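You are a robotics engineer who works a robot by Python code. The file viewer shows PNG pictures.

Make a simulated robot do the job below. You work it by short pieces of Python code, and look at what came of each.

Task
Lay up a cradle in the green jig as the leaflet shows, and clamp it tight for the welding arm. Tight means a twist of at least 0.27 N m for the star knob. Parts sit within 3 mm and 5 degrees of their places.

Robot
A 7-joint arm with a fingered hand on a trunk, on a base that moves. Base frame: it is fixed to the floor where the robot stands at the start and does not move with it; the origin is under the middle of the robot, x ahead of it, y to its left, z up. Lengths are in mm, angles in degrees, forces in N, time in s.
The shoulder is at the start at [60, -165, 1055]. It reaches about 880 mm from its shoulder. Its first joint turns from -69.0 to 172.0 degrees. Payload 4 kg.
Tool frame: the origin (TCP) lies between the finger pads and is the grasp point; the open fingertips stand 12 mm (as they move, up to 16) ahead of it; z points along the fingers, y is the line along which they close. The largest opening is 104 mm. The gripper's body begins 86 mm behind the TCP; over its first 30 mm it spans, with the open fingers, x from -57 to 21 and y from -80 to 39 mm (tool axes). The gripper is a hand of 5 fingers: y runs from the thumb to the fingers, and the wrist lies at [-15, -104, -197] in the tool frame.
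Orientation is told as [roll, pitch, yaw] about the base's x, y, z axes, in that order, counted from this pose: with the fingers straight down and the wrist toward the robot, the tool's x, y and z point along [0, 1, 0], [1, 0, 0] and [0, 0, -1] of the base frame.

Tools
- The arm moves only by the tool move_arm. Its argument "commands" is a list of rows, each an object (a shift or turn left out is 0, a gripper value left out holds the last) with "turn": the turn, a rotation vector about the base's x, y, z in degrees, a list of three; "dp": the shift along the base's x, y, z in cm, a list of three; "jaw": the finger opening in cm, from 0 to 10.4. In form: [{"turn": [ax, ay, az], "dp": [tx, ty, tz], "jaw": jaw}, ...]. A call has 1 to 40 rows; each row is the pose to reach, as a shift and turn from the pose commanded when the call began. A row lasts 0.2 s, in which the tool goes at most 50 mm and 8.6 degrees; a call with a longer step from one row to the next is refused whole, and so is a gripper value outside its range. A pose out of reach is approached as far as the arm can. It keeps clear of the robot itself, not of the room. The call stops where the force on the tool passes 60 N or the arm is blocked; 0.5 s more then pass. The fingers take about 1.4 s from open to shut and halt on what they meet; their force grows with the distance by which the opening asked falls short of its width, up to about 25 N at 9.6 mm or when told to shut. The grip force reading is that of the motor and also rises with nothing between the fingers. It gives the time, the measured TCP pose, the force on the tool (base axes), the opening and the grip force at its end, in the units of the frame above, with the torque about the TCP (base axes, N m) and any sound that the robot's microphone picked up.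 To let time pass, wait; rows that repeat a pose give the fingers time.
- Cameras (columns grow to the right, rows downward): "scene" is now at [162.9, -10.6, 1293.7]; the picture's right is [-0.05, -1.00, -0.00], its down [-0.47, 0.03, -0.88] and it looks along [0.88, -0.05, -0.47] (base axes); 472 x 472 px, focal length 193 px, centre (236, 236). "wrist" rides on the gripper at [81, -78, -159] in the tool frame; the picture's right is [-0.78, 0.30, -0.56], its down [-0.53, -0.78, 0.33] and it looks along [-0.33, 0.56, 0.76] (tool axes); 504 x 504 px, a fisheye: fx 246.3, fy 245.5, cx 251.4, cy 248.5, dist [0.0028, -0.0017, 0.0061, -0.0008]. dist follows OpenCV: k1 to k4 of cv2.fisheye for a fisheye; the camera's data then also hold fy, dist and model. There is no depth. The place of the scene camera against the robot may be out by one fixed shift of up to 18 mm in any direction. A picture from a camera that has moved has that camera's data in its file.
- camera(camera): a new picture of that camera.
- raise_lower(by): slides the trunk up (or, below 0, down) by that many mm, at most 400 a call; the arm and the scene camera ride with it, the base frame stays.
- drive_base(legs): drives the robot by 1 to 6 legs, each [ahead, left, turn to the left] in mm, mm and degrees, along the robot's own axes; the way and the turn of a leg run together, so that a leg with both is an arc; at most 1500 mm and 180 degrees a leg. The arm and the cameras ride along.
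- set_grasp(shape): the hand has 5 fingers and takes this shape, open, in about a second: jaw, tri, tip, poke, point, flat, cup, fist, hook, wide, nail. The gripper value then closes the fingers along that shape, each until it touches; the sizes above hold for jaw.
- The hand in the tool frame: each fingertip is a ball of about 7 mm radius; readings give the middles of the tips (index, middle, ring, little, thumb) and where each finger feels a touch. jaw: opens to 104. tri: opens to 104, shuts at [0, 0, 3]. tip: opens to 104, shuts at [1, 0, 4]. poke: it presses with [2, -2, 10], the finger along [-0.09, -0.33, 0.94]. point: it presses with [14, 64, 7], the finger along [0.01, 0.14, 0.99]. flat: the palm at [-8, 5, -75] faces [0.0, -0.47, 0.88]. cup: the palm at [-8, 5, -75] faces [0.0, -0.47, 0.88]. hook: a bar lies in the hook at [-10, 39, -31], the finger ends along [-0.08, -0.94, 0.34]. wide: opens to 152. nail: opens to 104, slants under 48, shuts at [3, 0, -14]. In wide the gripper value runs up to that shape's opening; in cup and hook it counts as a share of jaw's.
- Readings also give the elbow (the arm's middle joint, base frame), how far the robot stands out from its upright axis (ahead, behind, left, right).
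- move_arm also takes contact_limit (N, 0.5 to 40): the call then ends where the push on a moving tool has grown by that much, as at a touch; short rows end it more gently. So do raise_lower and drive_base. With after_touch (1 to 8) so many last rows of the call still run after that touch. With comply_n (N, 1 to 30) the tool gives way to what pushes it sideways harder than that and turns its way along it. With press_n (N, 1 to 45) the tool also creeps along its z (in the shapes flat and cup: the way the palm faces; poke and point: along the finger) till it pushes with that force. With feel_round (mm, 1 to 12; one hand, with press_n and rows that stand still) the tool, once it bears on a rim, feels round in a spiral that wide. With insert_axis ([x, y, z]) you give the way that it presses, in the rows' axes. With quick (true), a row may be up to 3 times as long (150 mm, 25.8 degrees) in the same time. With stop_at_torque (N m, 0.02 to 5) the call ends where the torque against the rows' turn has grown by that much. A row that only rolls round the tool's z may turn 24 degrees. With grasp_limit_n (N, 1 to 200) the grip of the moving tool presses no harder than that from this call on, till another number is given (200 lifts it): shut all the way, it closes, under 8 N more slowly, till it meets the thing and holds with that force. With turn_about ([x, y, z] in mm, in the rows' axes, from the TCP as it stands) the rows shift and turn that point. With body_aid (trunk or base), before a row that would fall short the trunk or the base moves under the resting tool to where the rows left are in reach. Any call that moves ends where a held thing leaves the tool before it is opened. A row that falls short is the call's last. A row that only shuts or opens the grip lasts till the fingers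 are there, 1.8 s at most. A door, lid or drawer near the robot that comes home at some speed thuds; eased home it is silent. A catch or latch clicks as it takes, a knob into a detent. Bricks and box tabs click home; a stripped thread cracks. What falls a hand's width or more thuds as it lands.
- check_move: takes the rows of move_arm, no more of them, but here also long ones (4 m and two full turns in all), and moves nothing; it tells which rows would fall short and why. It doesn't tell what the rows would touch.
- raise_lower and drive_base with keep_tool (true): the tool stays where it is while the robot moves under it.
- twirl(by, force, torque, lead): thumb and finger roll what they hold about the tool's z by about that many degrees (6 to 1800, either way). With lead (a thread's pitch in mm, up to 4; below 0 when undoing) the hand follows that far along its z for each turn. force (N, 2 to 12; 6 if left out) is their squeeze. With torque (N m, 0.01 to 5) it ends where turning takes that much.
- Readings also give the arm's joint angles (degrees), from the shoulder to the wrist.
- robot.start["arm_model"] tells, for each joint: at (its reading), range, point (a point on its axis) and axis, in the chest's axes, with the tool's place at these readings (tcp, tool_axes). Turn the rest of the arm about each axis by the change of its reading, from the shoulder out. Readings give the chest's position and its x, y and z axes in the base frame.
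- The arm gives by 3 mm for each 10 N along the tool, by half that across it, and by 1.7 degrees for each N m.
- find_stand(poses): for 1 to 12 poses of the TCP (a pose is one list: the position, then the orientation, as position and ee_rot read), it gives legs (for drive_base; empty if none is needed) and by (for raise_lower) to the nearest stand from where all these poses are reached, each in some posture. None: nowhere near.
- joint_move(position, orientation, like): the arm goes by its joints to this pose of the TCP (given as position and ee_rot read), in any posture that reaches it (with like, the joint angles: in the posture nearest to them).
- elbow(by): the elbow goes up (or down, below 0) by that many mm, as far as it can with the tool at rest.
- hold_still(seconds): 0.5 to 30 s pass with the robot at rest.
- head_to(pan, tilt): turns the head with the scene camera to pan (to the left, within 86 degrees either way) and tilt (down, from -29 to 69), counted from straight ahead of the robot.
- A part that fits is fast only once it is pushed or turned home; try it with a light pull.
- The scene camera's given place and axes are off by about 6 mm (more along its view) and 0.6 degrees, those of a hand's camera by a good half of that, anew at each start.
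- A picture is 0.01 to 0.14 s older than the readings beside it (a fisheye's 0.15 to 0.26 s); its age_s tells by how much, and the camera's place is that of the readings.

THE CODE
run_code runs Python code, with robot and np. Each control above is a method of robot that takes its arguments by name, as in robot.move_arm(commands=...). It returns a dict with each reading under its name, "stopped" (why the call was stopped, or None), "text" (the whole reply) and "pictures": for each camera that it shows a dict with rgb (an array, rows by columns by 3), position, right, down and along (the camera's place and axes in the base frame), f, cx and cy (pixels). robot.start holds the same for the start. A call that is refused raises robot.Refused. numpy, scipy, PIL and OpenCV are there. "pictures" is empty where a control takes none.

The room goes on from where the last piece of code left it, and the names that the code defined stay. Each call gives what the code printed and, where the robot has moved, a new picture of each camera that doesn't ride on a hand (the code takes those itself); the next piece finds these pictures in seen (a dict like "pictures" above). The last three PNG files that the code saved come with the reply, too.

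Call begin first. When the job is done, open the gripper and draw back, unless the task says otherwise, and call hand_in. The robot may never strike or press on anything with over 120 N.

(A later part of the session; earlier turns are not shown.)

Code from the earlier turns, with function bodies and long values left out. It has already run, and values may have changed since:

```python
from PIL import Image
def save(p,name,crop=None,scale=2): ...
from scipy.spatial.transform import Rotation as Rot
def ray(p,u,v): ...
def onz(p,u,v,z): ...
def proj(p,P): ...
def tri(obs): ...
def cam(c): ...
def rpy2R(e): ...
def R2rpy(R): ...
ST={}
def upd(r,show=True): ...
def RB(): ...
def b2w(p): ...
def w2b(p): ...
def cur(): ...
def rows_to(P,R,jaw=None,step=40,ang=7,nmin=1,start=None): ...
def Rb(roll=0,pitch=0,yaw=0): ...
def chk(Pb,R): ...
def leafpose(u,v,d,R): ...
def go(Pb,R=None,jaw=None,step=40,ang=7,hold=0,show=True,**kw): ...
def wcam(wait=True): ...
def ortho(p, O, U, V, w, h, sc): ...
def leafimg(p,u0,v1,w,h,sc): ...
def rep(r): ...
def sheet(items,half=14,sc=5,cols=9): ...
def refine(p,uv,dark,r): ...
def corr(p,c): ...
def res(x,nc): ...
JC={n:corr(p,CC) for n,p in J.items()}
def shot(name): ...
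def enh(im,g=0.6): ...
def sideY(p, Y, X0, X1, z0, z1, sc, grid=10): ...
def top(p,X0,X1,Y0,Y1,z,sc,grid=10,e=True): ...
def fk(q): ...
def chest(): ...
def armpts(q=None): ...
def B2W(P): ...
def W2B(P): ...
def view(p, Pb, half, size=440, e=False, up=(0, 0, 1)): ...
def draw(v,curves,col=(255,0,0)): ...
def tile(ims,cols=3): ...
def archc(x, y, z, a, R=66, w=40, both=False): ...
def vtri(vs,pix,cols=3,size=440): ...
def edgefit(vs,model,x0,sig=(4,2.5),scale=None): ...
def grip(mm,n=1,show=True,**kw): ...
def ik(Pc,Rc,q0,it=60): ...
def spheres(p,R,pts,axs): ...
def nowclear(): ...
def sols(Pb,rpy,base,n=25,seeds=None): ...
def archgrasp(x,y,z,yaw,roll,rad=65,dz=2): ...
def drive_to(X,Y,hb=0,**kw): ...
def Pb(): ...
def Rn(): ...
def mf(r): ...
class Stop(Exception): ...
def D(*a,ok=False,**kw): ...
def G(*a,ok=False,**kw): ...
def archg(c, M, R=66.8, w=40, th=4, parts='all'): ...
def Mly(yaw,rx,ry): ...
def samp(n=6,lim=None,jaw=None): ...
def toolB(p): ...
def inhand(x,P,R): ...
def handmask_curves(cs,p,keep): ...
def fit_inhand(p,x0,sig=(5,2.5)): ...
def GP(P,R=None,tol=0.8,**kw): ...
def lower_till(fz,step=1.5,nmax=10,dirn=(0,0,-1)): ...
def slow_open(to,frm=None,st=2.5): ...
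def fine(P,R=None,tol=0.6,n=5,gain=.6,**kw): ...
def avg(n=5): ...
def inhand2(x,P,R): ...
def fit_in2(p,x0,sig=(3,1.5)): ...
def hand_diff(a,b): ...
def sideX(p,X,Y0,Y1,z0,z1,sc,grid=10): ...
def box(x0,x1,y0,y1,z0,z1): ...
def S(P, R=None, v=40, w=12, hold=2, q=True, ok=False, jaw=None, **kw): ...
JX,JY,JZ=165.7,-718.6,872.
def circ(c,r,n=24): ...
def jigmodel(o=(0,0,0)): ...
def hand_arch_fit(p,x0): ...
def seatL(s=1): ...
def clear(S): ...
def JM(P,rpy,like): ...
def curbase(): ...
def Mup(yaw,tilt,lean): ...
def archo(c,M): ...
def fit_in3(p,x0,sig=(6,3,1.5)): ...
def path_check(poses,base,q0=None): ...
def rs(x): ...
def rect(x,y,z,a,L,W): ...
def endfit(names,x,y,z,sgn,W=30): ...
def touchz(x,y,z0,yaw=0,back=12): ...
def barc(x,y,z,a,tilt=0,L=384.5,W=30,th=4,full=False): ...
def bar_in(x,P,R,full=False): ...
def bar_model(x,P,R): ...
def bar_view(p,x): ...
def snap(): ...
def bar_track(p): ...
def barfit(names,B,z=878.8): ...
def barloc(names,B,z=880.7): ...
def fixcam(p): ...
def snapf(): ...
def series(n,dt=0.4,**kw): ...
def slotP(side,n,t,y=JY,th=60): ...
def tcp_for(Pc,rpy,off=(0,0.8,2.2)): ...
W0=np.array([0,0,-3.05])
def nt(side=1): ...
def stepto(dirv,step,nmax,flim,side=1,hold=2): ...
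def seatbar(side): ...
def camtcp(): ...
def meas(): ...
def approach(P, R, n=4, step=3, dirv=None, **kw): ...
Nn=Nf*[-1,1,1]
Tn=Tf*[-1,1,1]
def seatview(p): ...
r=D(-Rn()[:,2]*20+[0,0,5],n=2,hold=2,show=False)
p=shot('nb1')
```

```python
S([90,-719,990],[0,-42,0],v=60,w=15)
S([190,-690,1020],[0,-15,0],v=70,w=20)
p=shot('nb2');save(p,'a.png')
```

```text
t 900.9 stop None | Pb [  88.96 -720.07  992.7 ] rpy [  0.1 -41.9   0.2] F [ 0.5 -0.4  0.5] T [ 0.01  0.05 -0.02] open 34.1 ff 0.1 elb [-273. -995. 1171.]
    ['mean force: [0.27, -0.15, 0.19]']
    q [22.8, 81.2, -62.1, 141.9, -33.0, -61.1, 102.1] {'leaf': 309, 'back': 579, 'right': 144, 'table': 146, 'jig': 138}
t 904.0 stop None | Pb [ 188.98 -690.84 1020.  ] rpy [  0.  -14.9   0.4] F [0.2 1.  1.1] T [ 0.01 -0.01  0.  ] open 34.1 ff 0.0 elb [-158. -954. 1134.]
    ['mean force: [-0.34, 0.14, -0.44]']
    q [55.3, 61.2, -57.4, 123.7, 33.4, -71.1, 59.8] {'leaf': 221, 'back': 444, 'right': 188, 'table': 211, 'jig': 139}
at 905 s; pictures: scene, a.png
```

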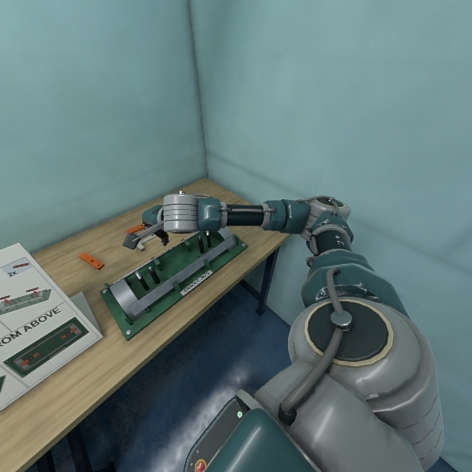

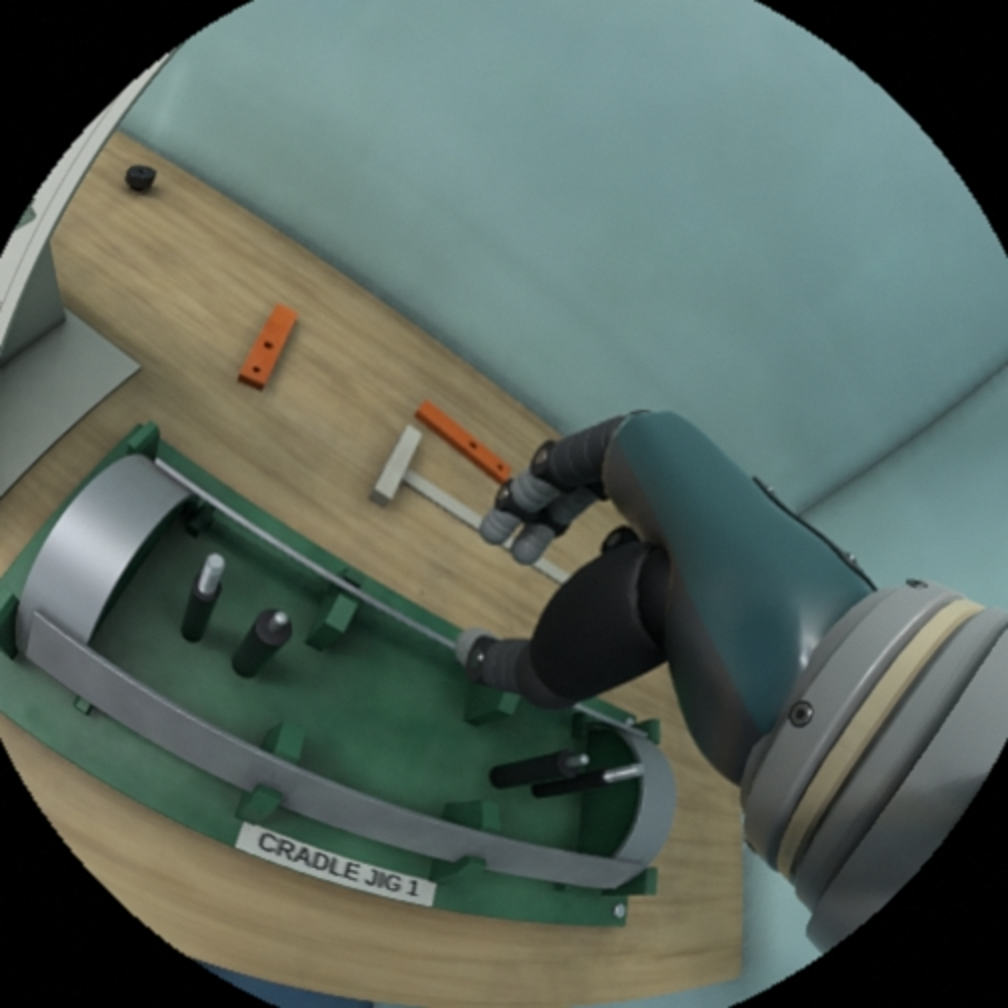

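```python
S([235,-608,1000],[0,-5,0],v=70,w=15)
pL=shot('eL')
S([235,-790,1010],[0,-5,0],v=90,w=15,hold=1)
S([235,-985,1000],[0,-5,0],v=90,w=15)
pR=shot('eR')
Mb=seatbar(1)+seatbar(-1)+jigmodel((0,0,1.5))
a=draw(view(pL,[JX,JY+170,925],85,700,e=True,up=(1,0,0)),Mb,(255,0,0));b=draw(view(pR,[JX,JY-170,925],85,700,e=True,up=(1,0,0)),Mb,(255,0,0))
a0=view(pL,[JX,JY+170,925],85,700,e=True,up=(1,0,0))['rgb'];b0=view(pR,[JX,JY-170,925],85,700,e=True,up=(1,0,0))['rgb']
Image.fromarray(tile([a,b,a0,b0],2)).save('a.png')
```

```text
t 907.3 stop None | Pb [ 236.62 -607.53 1000.6 ] rpy [-0.1 -5.2 -0.4] F [-0.5  0.1  0.3] T [ 0.01 -0.01  0.01] open 34.1 ff 0.1 elb [ -69. -875. 1110.]
    ['mean force: [0.15, -0.22, 0.14]']
    q [61.9, 40.8, -60.7, 107.8, 36.6, -82.2, 56.6] {'leaf': 121, 'back': 381, 'right': 268, 'table': 201, 'jig': 102}
t 911.7 stop None | Pb [ 234.9  -788.95 1009.1 ] rpy [ 0.1 -5.2  0.3] F [ 0.6 -0.2  0. ] T [ 0.03  0.01 -0.01] open 34.1 ff 0.0 elb [-165. -961. 1153.]
    q [57.7, 63.7, -54.5, 103.7, 53.0, -64.1, 37.9] {'leaf': 258, 'back': 383, 'right': 180, 'table': 209, 'jig': 114}
t 915.8 stop None | Pb [ 233.37 -986.85  999.4 ] rpy [ 0.1 -4.9  0.1] F [ 0.5 -0.4  0.2] T [-0.01  0.04  0.03] open 34.1 ff 0.0 elb [-206. -984. 1174.]
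    ['mean force: [-0.12, -0.26, 0.44]']
    q [53.5, 72.9, -49.1, 78.8, 77.5, -51.5, 1.8] {'leaf': 437, 'back': 382, 'right': 129, 'table': 200, 'jig': 148}
at 916 s; pictures: scene, a.png
```

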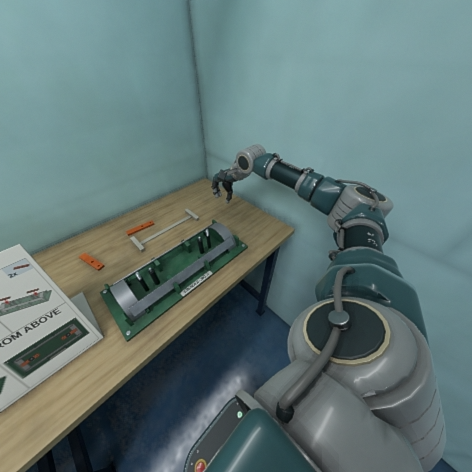

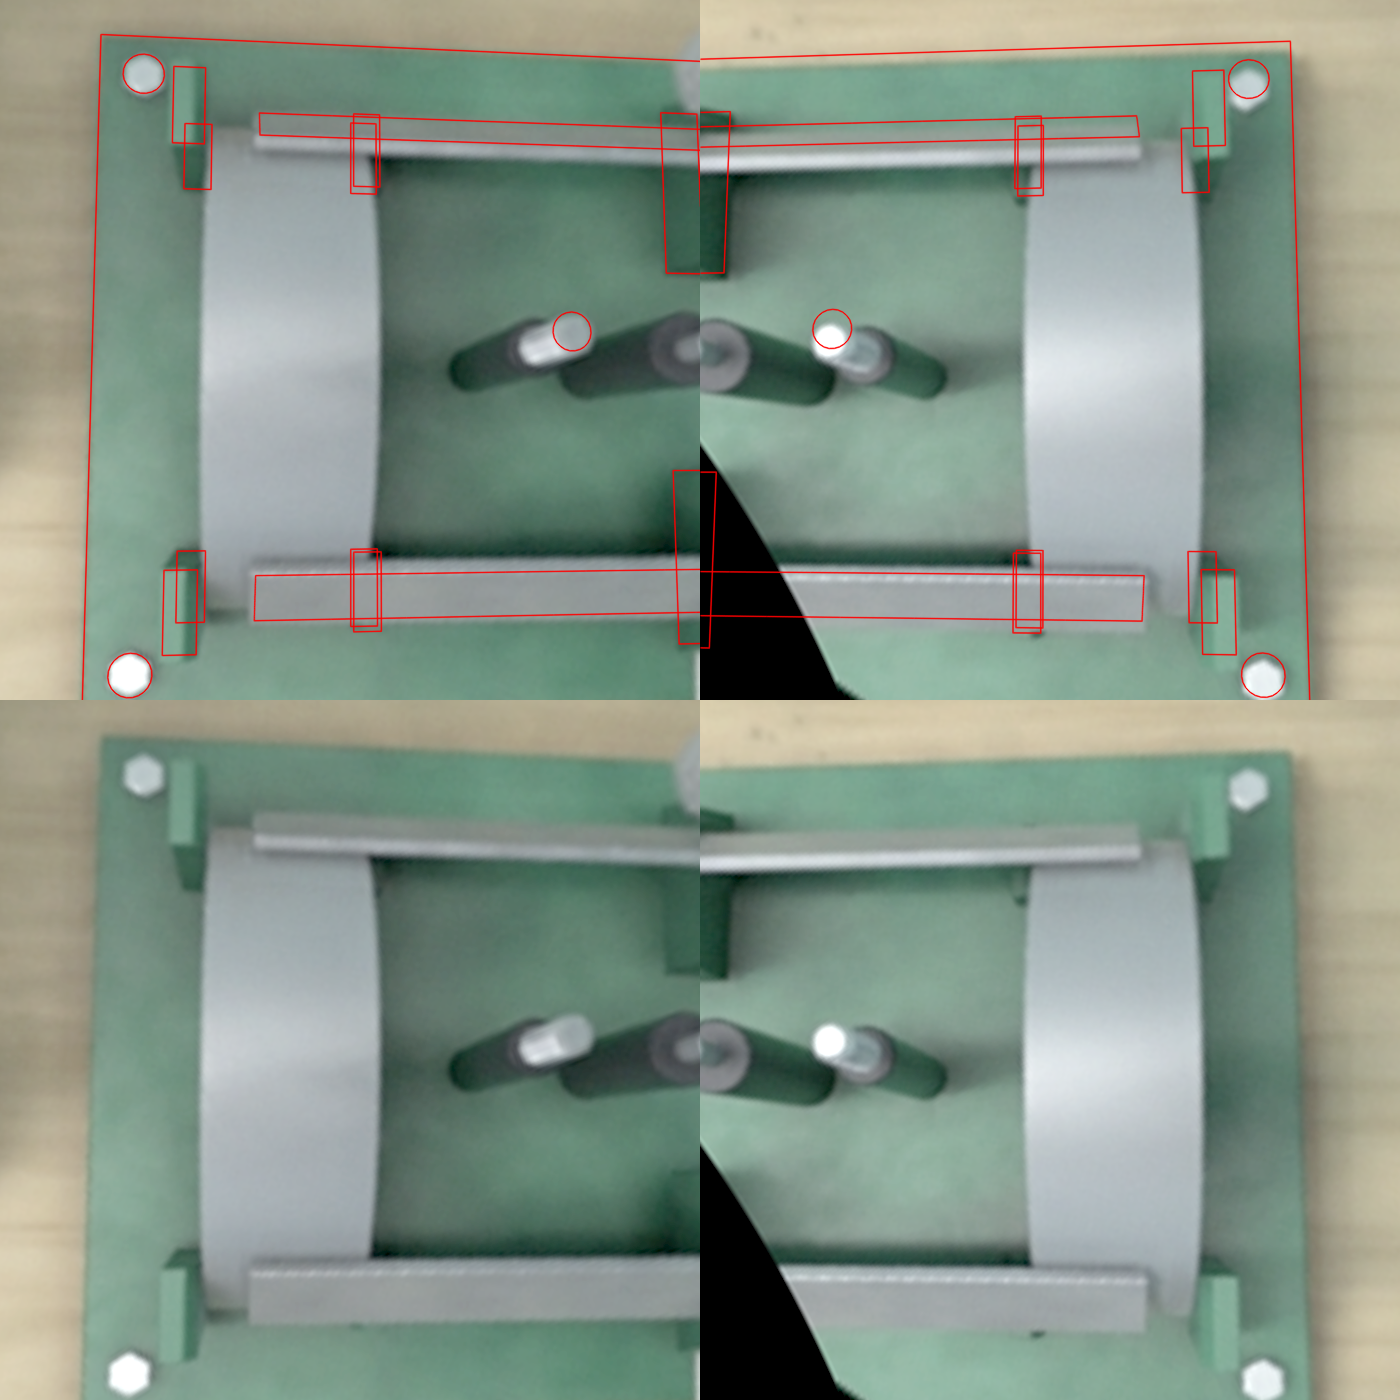

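```python
b=curbase();print(b)
path_check([([300,-850,1000],[0,0,0]),([467,-707,950],[0,0,-7]),([467,-707,872],[0,0,-7]),([165.7,-577,1000],[0,0,0]),([165.7,-577,950],[0,0,0])],b)
for base in [(-280,-560,10,b[3]),(-230,-590,30,b[3]),(-250,-520,25,b[3])]:
    print(base)
    for P,rpy in [([467,-707,872],[0,0,-7]),([165.7,-577,950],[0,0,0]),([425,-504,872],[0,0,109]),([165.7,-860,950],[0,0,0]),([425,-504,872],[0,0,-71])]:
        s=[o for o in sols(P,rpy,base,n=14) if o[2][5]<0]
        print('  ',P,rpy,[(o[0],o[2].tolist(),o[4]) for o in s[:2]])
```

```text
(np.float64(-363.8315276566371), np.float64(-502.9003076982929), -0.6999999999999993, 1230.9)
[300, -850, 1000] [0, 0, 0] True [ 63.  54. -54.  77.  61. -64.  17.] [-114. -933. 1148.] {'leaf': 293, 'back': 307, 'right': 209, 'table': 203, 'jig': 132}
[467, -707, 950] [0, 0, -7] False [  86.   15. -109.   25.   95.  -42.   22.] [  25. -737. 1200.] {'leaf': 161, 'back': 165, 'right': 405, 'table': 142, 'jig': 189}
[467, -707, 872] [0, 0, -7] False [  81.   18. -121.   33.  100.  -32.   29.] [  16. -758. 1172.] {'leaf': 166, 'back': 197, 'right': 384, 'table': 50, 'jig': 104}
[165.7, -577, 1000] [0, 0, 0] True [ 126.   28. -140.  118.   59.  -47.  102.] [ -50. -816. 1398.] {'leaf': 148, 'back': 441, 'right': 326, 'table': 203, 'jig': 103}
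[165.7, -577, 950] [0, 0, 0] True [ 118.   27. -141.  116.   49.  -47.  109.] [ -29. -811. 1364.] {'leaf': 135, 'back': 441, 'right': 331, 'table': 153, 'jig': 56}
(-280, -560, 10, 1230.9)
   [467, -707, 872] [0, 0, -7] [(75, [99.0, 30.0, -145.0, 65.0, 77.0, -27.0, 74.0], np.float64(2.0)), (69, [58.0, 38.0, -60.0, 65.0, 39.0, -59.0, 46.0], np.float64(56.0))]
   [165.7, -577, 950] [0, 0, 0] [(56, [69.0, 50.0, -86.0, 135.0, 35.0, -93.0, 93.0], np.float64(9.0)), (56, [59.0, 48.0, -75.0, 135.0, 32.0, -97.0, 87.0], np.float64(9.0))]
   [425, -504, 872] [0, 0, 109] []
   [165.7, -860, 950] [0, 0, 0] [(60, [26.0, 107.0, -54.0, 130.0, 44.0, -37.0, 69.0], np.float64(14.0)), (60, [-19.0, 44.0, 31.0, 130.0, 44.0, -84.0, 18.0], np.float64(14.0))]
   [425, -504, 872] [0, 0, -71] []
(-230, -590, 30, 1230.9)
   [467, -707, 872] [0, 0, -7] [(75, [30.0, 67.0, -40.0, 92.0, 37.0, -63.0, 63.0], np.float64(52.0)), (75, [52.0, 73.0, -71.0, 92.0, 42.0, -57.0, 72.0], np.float64(52.0))]
   [165.7, -577, 950] [0, 0, 0] []
   [425, -504, 872] [0, 0, 109] [(75, [88.0, 43.0, -121.0, 56.0, 151.0, -57.0, -93.0], np.float64(13.0)), (75, [53.0, 40.0, -43.0, 56.0, 92.0, -81.0, -77.0], np.float64(34.0))]
   [165.7, -860, 950] [0, 0, 0] []
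   [425, -504, 872] [0, 0, -71] [(-25, [45.0, -15.0, 23.0, 65.0, -64.0, -99.0, 80.0], np.float64(8.0)), (-30, [49.0, -21.0, 36.0, 65.0, -76.0, -92.0, 77.0], np.float64(2.0))]
(-250, -520, 25, 1230.9)
   [467, -707, 872] [0, 0, -7] [(75, [106.0, 11.0, 144.0, 83.0, -56.0, -23.0, -99.0], np.float64(3.0)), (73, [30.0, 63.0, -35.0, 83.0, 40.0, -59.0, 49.0], np.float64(56.0))]
   [165.7, -577, 950] [0, 0, 0] []
   [425, -504, 872] [0, 0, 109] [(75, [65.0, 41.0, -68.0, 46.0, 111.0, -78.0, -89.0], np.float64(37.0)), (75, [57.0, 36.0, -43.0, 46.0, 91.0, -86.0, -87.0], np.float64(29.0))]
   [165.7, -860, 950] [0, 0, 0] [(60, [-30.0, 23.0, 68.0, 131.0, 51.0, -91.0, -4.0], np.float64(13.0)), (60, [-34.0, 24.0, 67.0, 131.0, 53.0, -87.0, -1.0], np.float64(13.0))]
   [425, -504, 872] [0, 0, -71] [(49, [58.0, 28.0, -58.0, 65.0, 26.0, -111.0, 119.0], np.float64(4.0)), (-7, [42.0, 1.0, -2.0, 65.0, -36.0, -108.0, 85.0], np.float64(7.0))]
at 916 s; pictures: none, as the robot has not moved
```

```python
S([240,-780,1040],[0,0,0],v=90,w=15)
drive_to(-300,-550,6)
b=curbase()
path_check([([400,-750,1000],[0,0,-7]),([467,-707,950],[0,0,-7]),([467,-707,872],[0,0,-7]),([300,-650,1000],[0,0,0]),([165.7,-577,1000],[0,0,0]),([165.7,-577,950],[0,0,0])],b)
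```

```text
t 920.7 stop None | Pb [ 242.03 -779.63 1041.5 ] rpy [-0.2  0.  -0.4] F [ 0.4 -0.4  0.1] T [0.   0.01 0.  ] open 34.1 ff 0.1 elb [-132. -948. 1156.]
    ['mean force: [0.3, 0.33, 0.19]']
    q [64.7, 58.9, -54.2, 99.3, 57.9, -74.8, 34.7] {'leaf': 248, 'back': 365, 'right': 194, 'table': 244, 'jig': 153}
t 922.5 stop None | Pb [ 334.04 -753.7  1041.2 ] rpy [-0.3 -0.1  6.3] F [-0.2 -0.7 -0.4] T [-0.02  0.04 -0.01] open 34.1 ff 0.0 elb [ -19. -963. 1159.]
base in bench [-301.35 -547.52    0.  ] 6.300000000000001 chest z 1229.5 {'leaf': 213, 'back': 272, 'right': 176, 'table': 242, 'jig': 197}
[400, -750, 1000] [0, 0, -7] True [ 65.  48. -57.  83.  47. -73.  43.] [  24. -916. 1141.] {'leaf': 186, 'back': 209, 'right': 226, 'table': 203, 'jig': 148}
[467, -707, 950] [0, 0, -7] True [ 68.  33. -60.  60.  43. -65.  39.] [  69. -840. 1128.] {'leaf': 172, 'back': 142, 'right': 302, 'table': 153, 'jig': 118}
[467, -707, 872] [0, 0, -7] True [ 62.  30. -61.  53.  41. -56.  39.] [  64. -825. 1098.] {'leaf': 189, 'back': 142, 'right': 317, 'table': 75, 'jig': 78}
[300, -650, 1000] [0, 0, 0] True [ 61.  48. -58. 107.  44. -83.  56.] [  15. -920. 1125.] {'leaf': 105, 'back': 307, 'right': 222, 'table': 203, 'jig': 144}
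[165.7, -577, 1000] [0, 0, 0] True [  59.   43.  -62.  132.   38. -102.   77.] [  24. -897. 1104.] {'leaf': 148, 'back': 441, 'right': 245, 'table': 187, 'jig': 103}
[165.7, -577, 950] [0, 0, 0] True [ 53.  44. -67. 130.  31. -96.  77.] [   9. -902. 1084.] {'leaf': 135, 'back': 441, 'right': 240, 'table': 153, 'jig': 56}
at 922 s; pictures: scene
```

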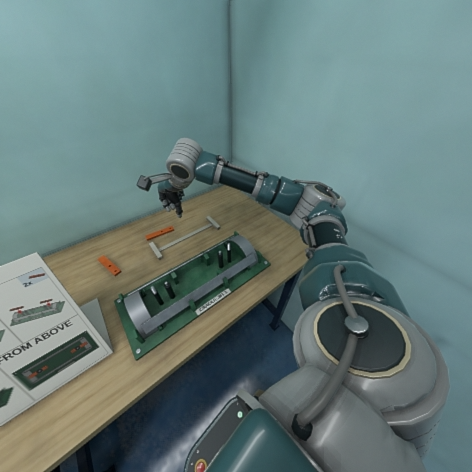

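```python
S([467,-740,930],[0,0,-7],v=70,w=15,jaw=44)
p=shot('s2a')
Image.fromarray(top(p,430,500,-780,-630,870,7)).save('a.png')
```

```text
t 927.0 stop None | Pb [ 468.28 -740.78  929.2 ] rpy [-0.2  0.2 -6.9] F [-0.4 -0.3 -0.1] T [-0.04  0.02 -0.01] open 41.7 ff 0.1 elb [  60. -853. 1121.]
    ['mean force: [-0.46, -0.44, 0.05]']
    q [65.1, 35.4, -58.3, 60.2, 43.4, -62.5, 36.0] {'leaf': 198, 'back': 140, 'right': 288, 'table': 133, 'jig': 102}
at 928 s; pictures: scene, a.png
```

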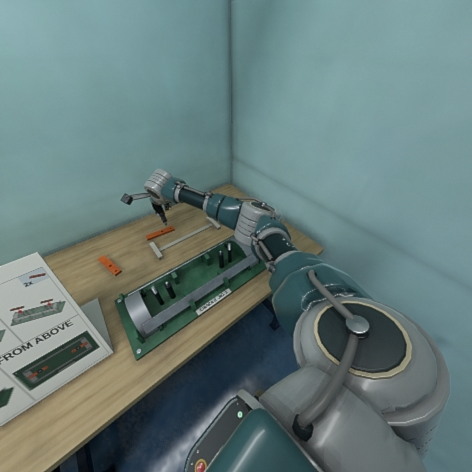

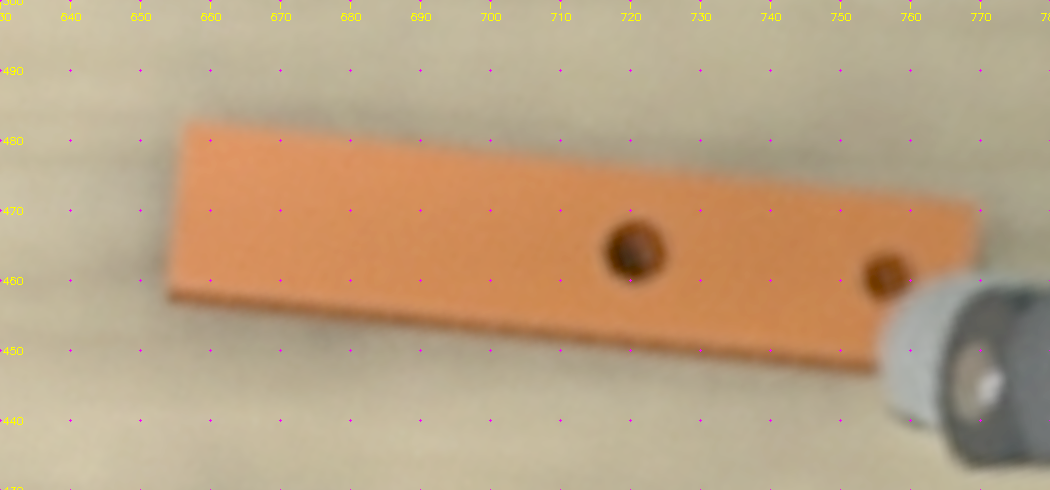

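```python
SL,SW=114.4,24.0
def strapc(c,a,Rm=None,th=8,holes=True,bottom=False):
    # c: centre of the big hole on the top face; a: heading of the long end from +X (deg)
    if Rm is None: Rm=Rot.from_euler('z',a,degrees=True).as_matrix()
    f=lambda s,t,h=0: np.array(c)+Rm@np.array([s,t,h])
    out=[]
    for h in([0,-th] if bottom else [0]):
        k=[f(65.9,12,h),f(65.9,-12,h),f(-48.5,-12,h),f(-48.5,12,h),f(65.9,12,h)]
        out+=[np.linspace(k[i],k[i+1],20) for i in range(4)]
    if holes:
        t=np.linspace(0,2*np.pi,25)
        out+=[np.array([f(s+r*np.cos(u),r*np.sin(u)) for u in t]) for s,r in((0,4.5),(-36.3,3.4))]
    return out
S([464.9,-712,900],[0,0,-6],v=40,jaw=38,q=False)
p2=shot('s2b')
v1=view(JC['s2a'],[465,-712,870],65,600,up=(1,0,0));v2=view(p2,[465,-712,870],65,600,up=(1,0,0))
for v in(v1,v2):
    print(edgefit([v],lambda x:[c for i,c in enumerate(strapc([x[0],x[1],870],x[2])) if i in(0,1,4,5)],[464.2,-720.8,84]))
Image.fromarray(np.hstack([draw(v,strapc([464.2,-720.8,870],84,bottom=True),(0,0,255)) for v in(v1,v2)])).save('a.png')
```

```text
t 929.9 stop None | Pb [ 465.01 -710.08  899.1 ] rpy [ 0.2  0.  -5.9] F [-0.4  0.7 -0.2] T [-0.01 -0.02 -0.01] open 37.9 ff 0.1 elb [  62. -847. 1107.]
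    ['mean force: [0.2, 0.27, -0.4]']
[ 464.02 -720.79   84.19]
[ 466.1  -721.18   84.52]
at 931 s; pictures: scene, a.png
```

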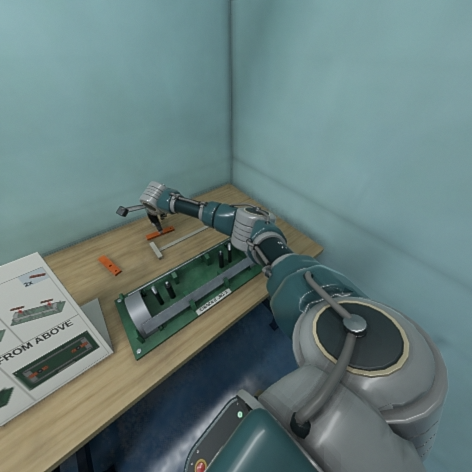

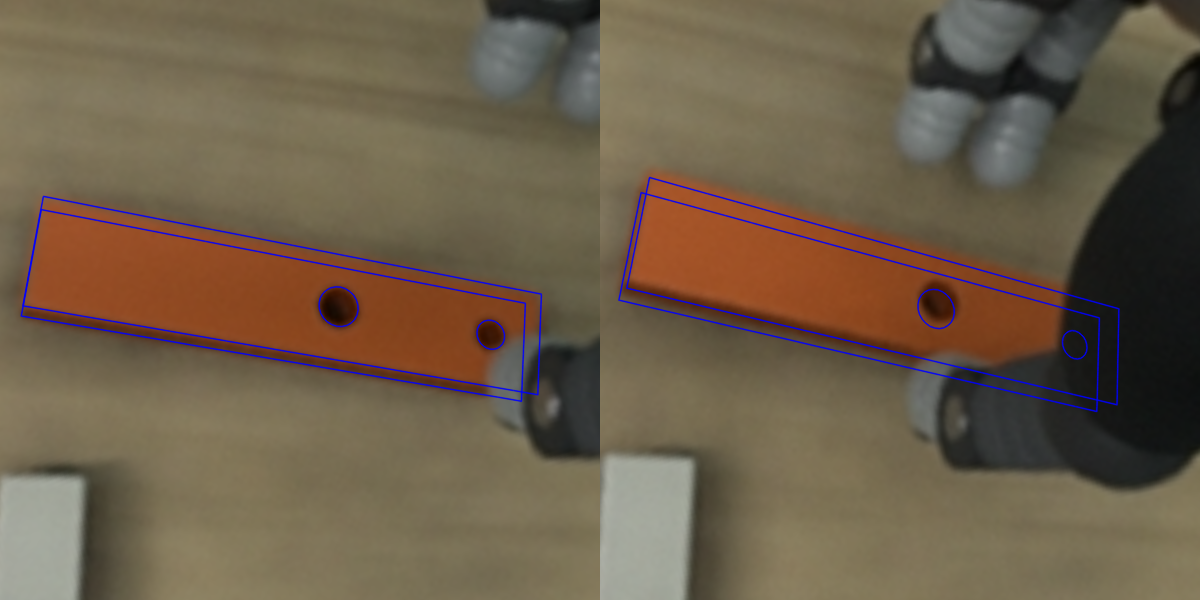

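```python
approach([465.8,-712.5,875.5],[0,0,-5.7],n=4,step=3)
print(lower_till(1.0,step=1.0,nmax=7))
p=snapf();P,R=toolB(p)
v=view(p,P+R@[10,0,3],60,800,up=R[:,1]);Image.fromarray(v['rgb']).save('a.png');print(ST['fingertips'],ST.get('touch'))
```

```text
t 931.6 stop None | Pb [ 464.71 -713.13  886.9 ] rpy [ 0.2  0.  -5.9] F [-0.   1.3 -0.4] T [-0.01  0.01 -0.03] open 37.9 ff 0.1 elb [  62. -842. 1101.]
    ['mean force: [0.52, -0.15, 0.13]']
approach: now [ 467.34 -712.83  875.97] [-0.3 -0.1 -5.4] target [ 465.8 -712.5  875.5]
   [ 465.72 -711.87  874.1 ] [0.01 0.29 0.38]
   [ 466.65 -712.57  873.2 ] [-0.25  0.1   0.23]
   [ 466.42 -711.98  872.6 ] [ 0.14 -0.03 -0.46]
   [ 465.66 -712.06  871.6 ] [ 0.02  0.13 -0.17]
   [ 466.14 -712.21  871.1 ] [-0.37 -0.02  1.61]
True
[[9.2, 25.7, 3.4], [-8.6, 25.5, 4.0], [-25.2, -7.4, -54.8], [-36.2, -8.2, -62.2], [0.6, -27.1, 3.0]] [None, [-12.8, 24.2, 12.3], None, None, [4.0, -30.7, 12.8]]
at 940 s; pictures: scene, a.png
```

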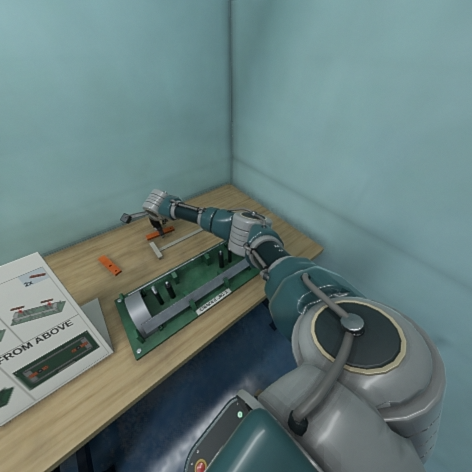

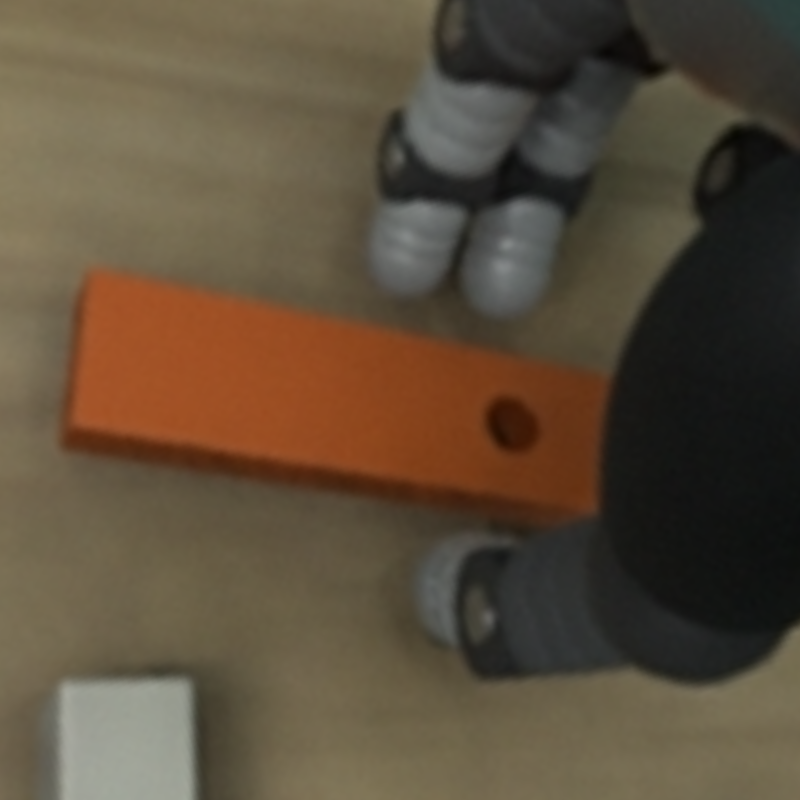

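```python
D([0,0,.7],n=1,hold=2,show=False)
for j in(31,26,21,17,13):
    r=grip(j,2,show=False);print(j,r['opening'],r['finger_force'],mf(r).round(1),r.get('touch'))
avg(3)
def handview(name='a.png',half=60,ctr=(10,0,3),curves=None):
    p=snapf();P,R=toolB(p)
    v=view(p,P+R@np.array(ctr),half,800,up=R[:,1]);Image.fromarray(v['rgb'] if curves is None else draw(v,curves,(0,255,255))).save(name);return p
p=handview()
```

```text
31 32.7 0.3 [ 0.  -0.1  0.2] None
26 23.7 0.0 [ 0.2 -0.   0.3] [None, None, None, None, [4.2, -25.5, 12.4]]
21 22.4 2.8 [0.1 0.  0.4] [[8.2, 11.9, 3.7], [-7.6, 11.0, 3.3], None, None, [1.1, -13.6, 3.3]]
17 20.0 10.6 [ 0.2 -0.3 -0.2] [[9.0, 12.5, 3.4], [-8.9, 13.2, 3.8], None, None, [-1.1, -11.2, 3.1]]
13 18.9 16.4 [0.  0.2 0.4] [[9.2, 12.1, 3.9], [-9.0, 12.4, 3.8], None, None, [0.4, -11.2, 3.1]]
948.7 op 18.3 touch [[8.2, 12.5, 4.4], [-8.9, 12.4, 4.0], [-0.1, -11.9, 3.1]] tips [[8.9, 17.1, 4.1], [-9.0, 16.8, 4.0], [-0.6, -17.8, 2.9]]
at 949 s; pictures: scene, a.png
```

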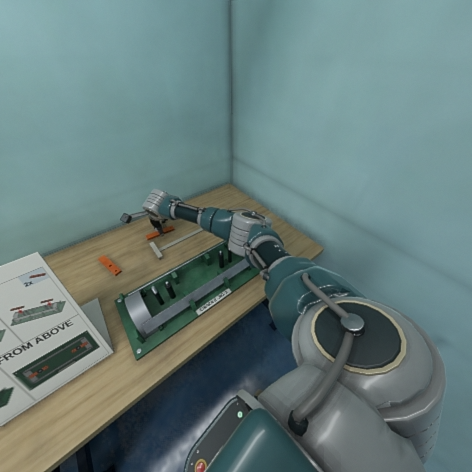

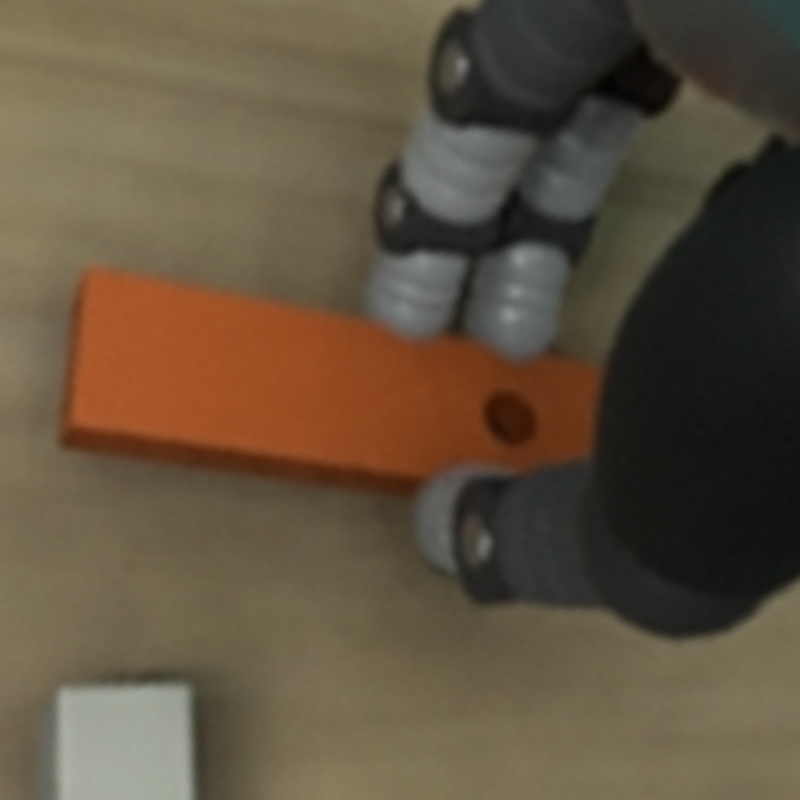

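```python
def strap_tool(x,P,R,sgn=1,**kw):
    # x: big hole in tool x,y,z ; rotation about tool z, y, x
    Rm=R@Rot.from_rotvec([x[5] if len(x)>5 else 0,x[4] if len(x)>4 else 0,x[3]],degrees=True).as_matrix()@np.diag([sgn,-sgn,-1])
    return strapc(P+R@np.array(x[:3]),0,Rm,**kw)
def strap_fit(p,sgn=1,z=1.8,x0=None):
    P,R=toolB(p);v=view(p,P+R@[10,0,3],65,700,up=R[:,1])
    def m(x):
        c=strap_tool([x[0],x[1],z,x[2]],P,R,sgn)
        return [c[1][:13],c[3][8:] ,c[0],c[4]] if sgn==1 else [c[1][5:],c[3][:15],c[2],c[4],c[5]]
    x=edgefit([v],m,[-8.8*sgn,0,0] if x0 is None else x0)
    return x,draw(v,strap_tool([x[0],x[1],z,x[2]],P,R,sgn,bottom=True),(0,255,255))
x0,im0=strap_fit(p);print(x0)
r=D([0,0,4],n=2,hold=2,show=False);print(mf(r),r['opening'],r['finger_force'])
r=D([0,0,8],n=2,hold=3,show=False);print(mf(r),r['opening'],r['finger_force'])
avg(2)
p=snapf();x1,im1=strap_fit(p);print(x1)
Image.fromarray(np.hstack([im0,im1])).save('a.png')
```

```text
[-7.99 -0.26 -0.64]
[-0.02 -0.04 -2.21] 18.2 14.0
[-0.44 -0.2  -1.61] 18.1 12.6
951.6 op 18.1 touch [[8.8, 11.9, 4.0], [-9.0, 12.0, 2.9], [-0.2, -12.1, 3.0]] tips [[9.2, 17.0, 3.8], [-9.0, 16.8, 4.0], [-0.6, -17.8, 2.9]]
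[-7.86 -0.33 -1.48]
at 952 s; pictures: scene, a.png
```

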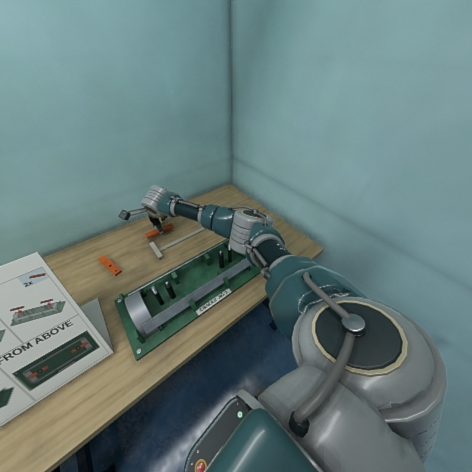

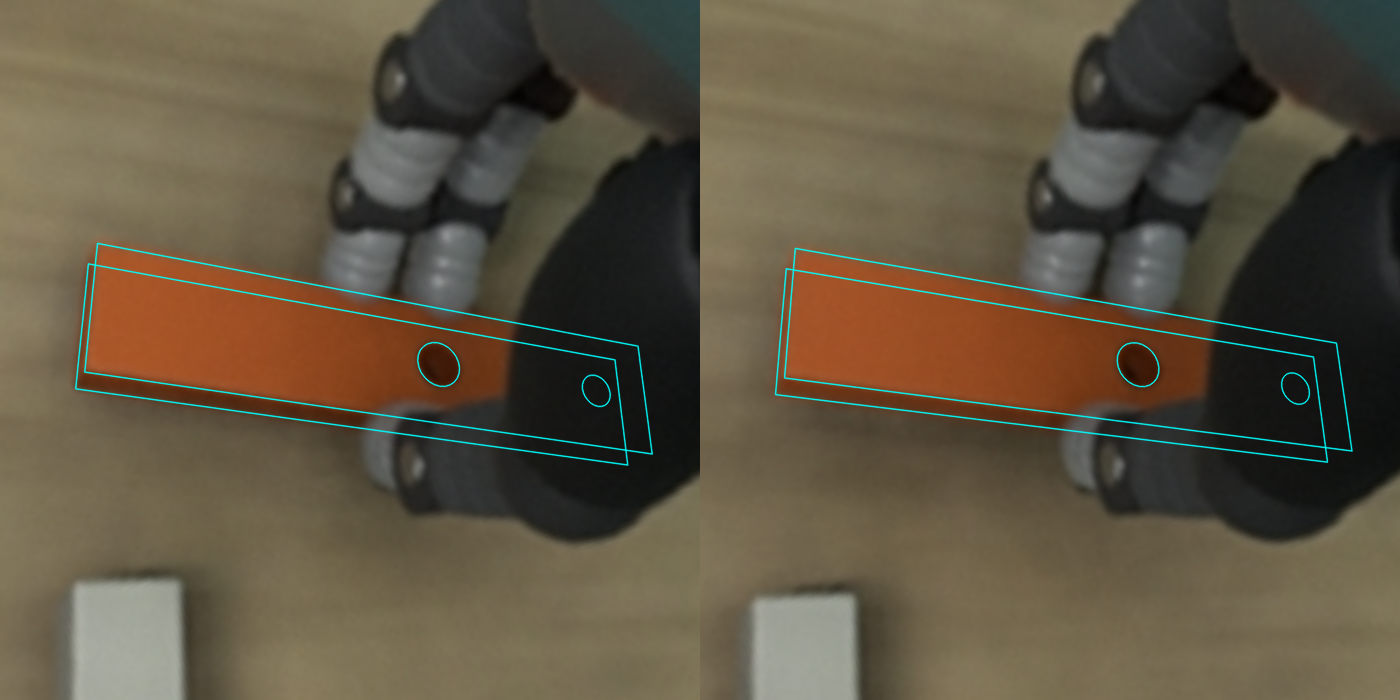

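```python
S([440,-700,990],[0,0,-5],v=80,hold=1,q=False)
S([200,-620,1000],[0,0,-1],v=100,hold=1)
S([190,-618,983],[0,0,-1],v=40,hold=3,q=False)
avg(2)
p=snapf();x1,im1=strap_fit(p);print(x1)
P,R=toolB(p);v=view(p,P+R@[10,-10,10],65,700,up=R[:,1])
Image.fromarray(np.hstack([im1,draw(v,jigmodel((0,0,2.5)))])).save('a.png')
```

```text
t 954.1 stop None | Pb [ 439.6  -698.45  992.1 ] rpy [-0.3 -0.1 -4.9] F [-0.5  1.1 -1.2] T [ 0.02 -0.01  0.03] open 18.4 ff 13.6 elb [  62. -868. 1138.]
    ['touch: [[8.8, 11.6, 3.7], [-8.9, 11.4, 3.0], -, -, [-0.5, -12.2, 2.7]]']
t 958.5 stop None | Pb [ 199.11 -620.74 1000.1 ] rpy [ 0.3 -0.2 -1.2] F [ 1.2 -0.1 -2.4] T [-0.01 -0.01  0.02] open 18.0 ff 13.4 elb [   5. -929. 1115.]
    ['touch: [[9.6, 11.9, 3.6], [-7.1, 12.2, 4.3], -, -, [-0.2, -11.9, 3.2]]']
    q [57.8, 50.4, -59.5, 128.5, 40.3, -95.5, 71.5] {'leaf': 146, 'back': 408, 'right': 214, 'table': 198, 'jig': 105}
t 960.0 stop None | Pb [ 189.76 -618.51  981.3 ] rpy [-0.   0.3 -0.7] F [-0.6 -0.  -1.3] T [-0.04  0.04 -0.02] open 18.0 ff 13.1 elb [  -1. -932. 1107.]
    ['mean force: [0.18, -0.09, -2.0]', 'touch: [[9.4, 12.0, 4.6], [-8.1, 12.2, 4.3], -, -, [0.3, -12.8, 3.3]]']
960.6 op 18.0 touch [[9.2, 12.4, 4.0], [-8.2, 11.8, 4.0], [-0.2, -11.6, 3.2]] tips [[9.8, 15.9, 4.2], [-7.8, 17.2, 4.2], [-0.6, -17.8, 2.9]]
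[-6.98 -0.5  -1.65]
at 961 s; pictures: scene, a.png
```

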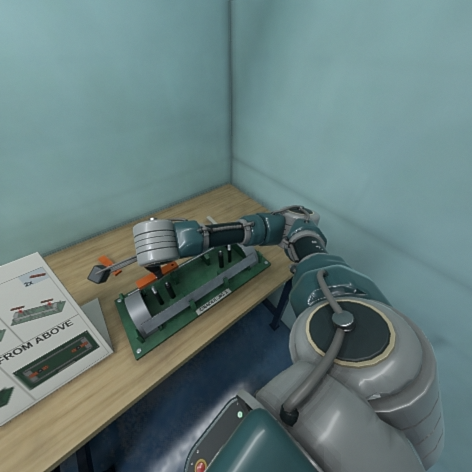

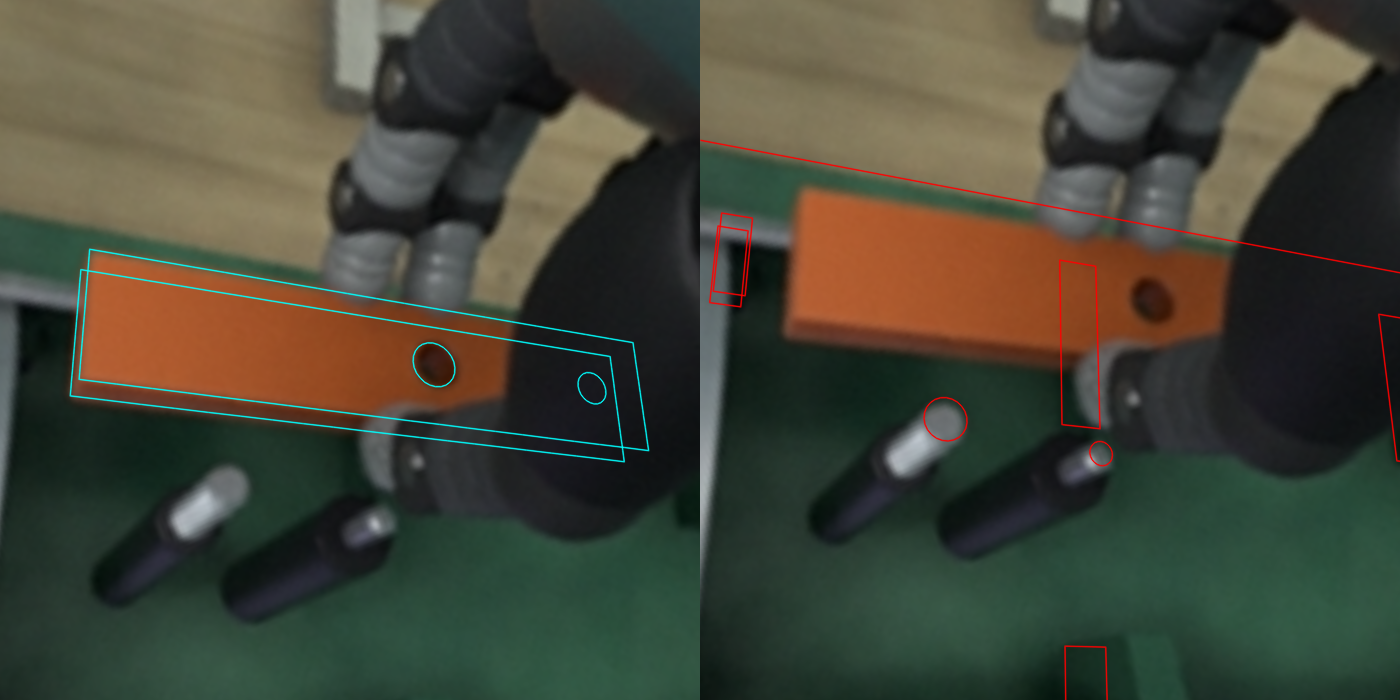

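```python
v=view(p,P+R@[25,-5,8],45,1000,up=R[:,1],e=True)
def m(x):
    c=strap_tool([x[0],x[1],10-x[3],x[2]],P,R,1,th=x[3],bottom=True)
    return [c[0],c[4],c[1][:10],c[3][8:],c[5][:8] if True else c[7],c[8]]
c=strap_tool([-7,-.5,1.8,-1.6],P,R,1,bottom=True)
print([(i,(R.T@(k[0]-P)).round(),(R.T@(k[-1]-P)).round()) for i,k in enumerate(c)])
Image.fromarray(draw(v,c+jigmodel((0,0,2.5))[7*0:],(0,255,255))).save('a.png')
Image.fromarray(v['rgb']).save('b.png')
```

```text
[(0, array([ 59., -14.,   2.]), array([59., 10.,  2.])), (1, array([59., 10.,  2.]), array([-55.,  13.,   2.])), (2, array([-55.,  13.,   2.]), array([-56., -11.,   2.])), (3, array([-56., -11.,   2.]), array([ 59., -14.,   2.])), (4, array([ 59., -14.,  10.]), array([59., 10., 10.])), (5, array([59., 10., 10.]), array([-55.,  13.,  10.])), (6, array([-55.,  13.,  10.]), array([-56., -11.,  10.])), (7, array([-56., -11.,  10.]), array([ 59., -14.,  10.])), (8, array([-3., -1.,  2.]), array([-3., -1.,  2.])), (9, array([-40.,   0.,   2.]), array([-40.,   0.,   2.]))]
at 961 s; pictures: a.png, b.png
```

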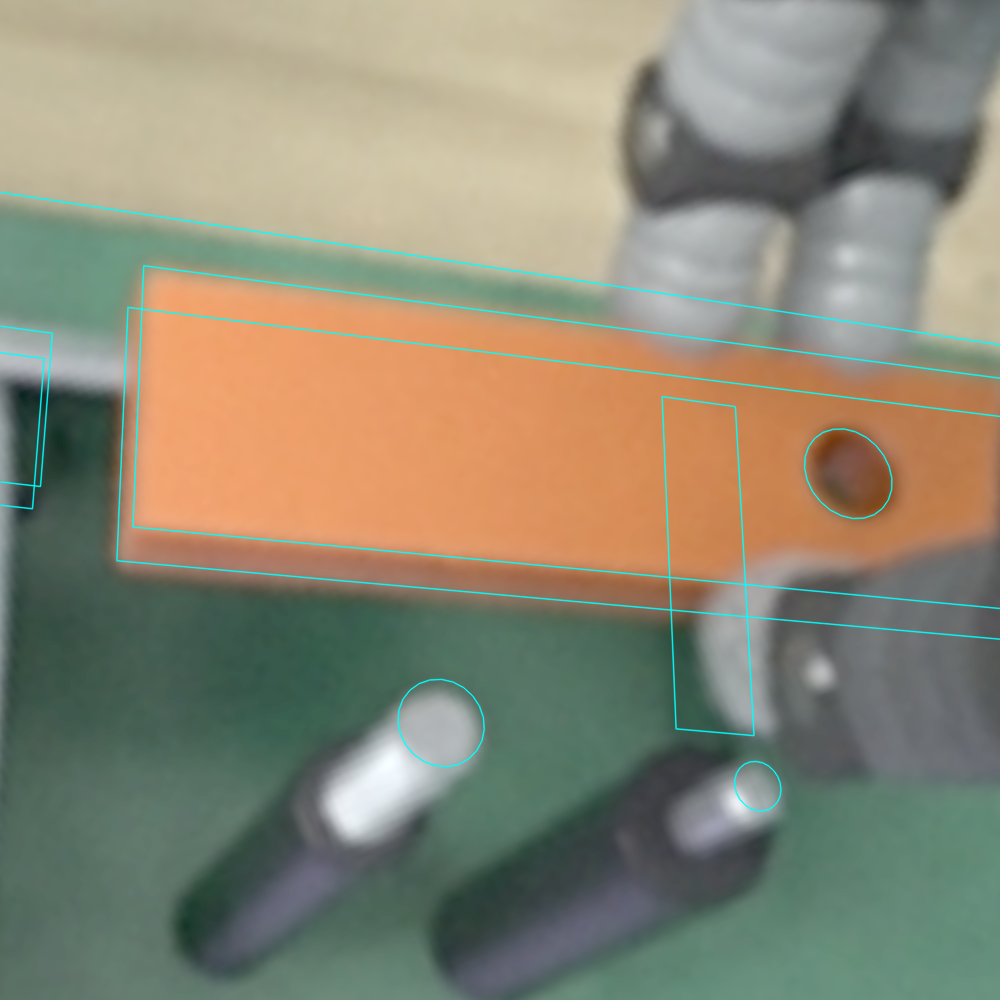

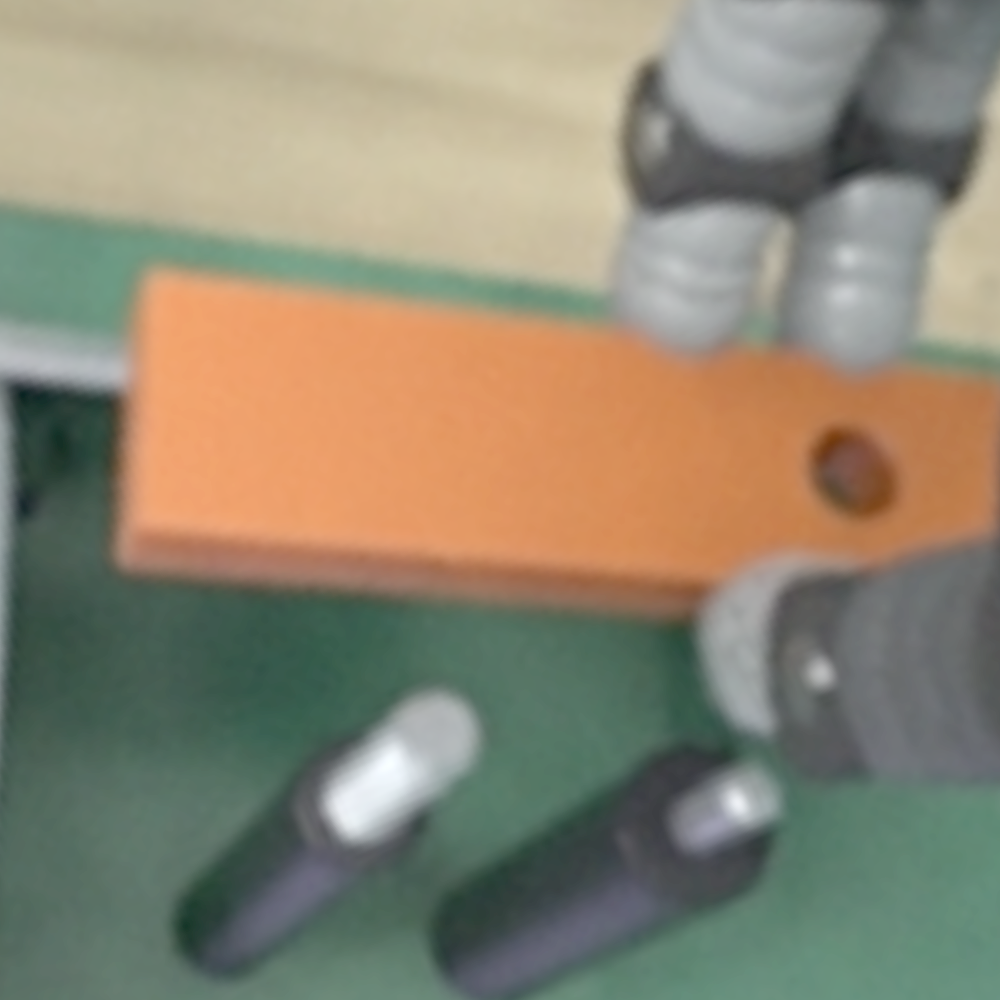

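```python
def ontool(v,uv,zt,P,R):
    o=R.T@(W2B(v['position'])-P);d=R.T@RB().T@(v['along']+(uv[0]-v['cx'])/v['f']*v['right']+(uv[1]-v['cy'])/v['f']*v['down'])
    return o+d*(zt-o[2])/d[2]
st_t=ontool(v,(438,730),15,P,R);h_t=ontool(v,(852,472),0.5,P,R);pin_t=ontool(v,(757,790),28,P,R);print(st_t,h_t,pin_t,ontool(v,(375,800),41.5,P,R),ontool(v,(698,825),41.5,P,R))
KEEP=(v,P,R)
d=R@(st_t-h_t);d[2]=0;print(d)
D([0,0,0],[0,0,0],n=1,hold=1,show=False)
D(d,n=6,hold=3)
p=handview(half=45)
print(strap_fit(p)[0])
```

```text
[ 28.4  -24.87  15.  ] [-6.7  -0.99  0.5 ] [ -8.75 -23.84  28.  ] [ 26.83 -24.48  41.5 ] [ -8.24 -24.21  41.5 ]
[-23.53  35.4    0.  ]
t 963.0 stop None | Pb [ 166.92 -584.44  982.3 ] rpy [-0.   0.3 -0.7] F [-0.3 -0.2 -2.3] T [-0.01  0.02 -0.01] open 18.0 ff 13.6 elb [  20. -903. 1094.]
    ['mean force: [0.14, 0.17, -2.35]', 'touch: [[8.2, 12.3, 3.3], [-7.7, 11.9, 3.8], -, -, [0.3, -12.0, 2.9]]']
[-7.33 -0.5  -1.72]
at 963 s; pictures: scene, a.png
```

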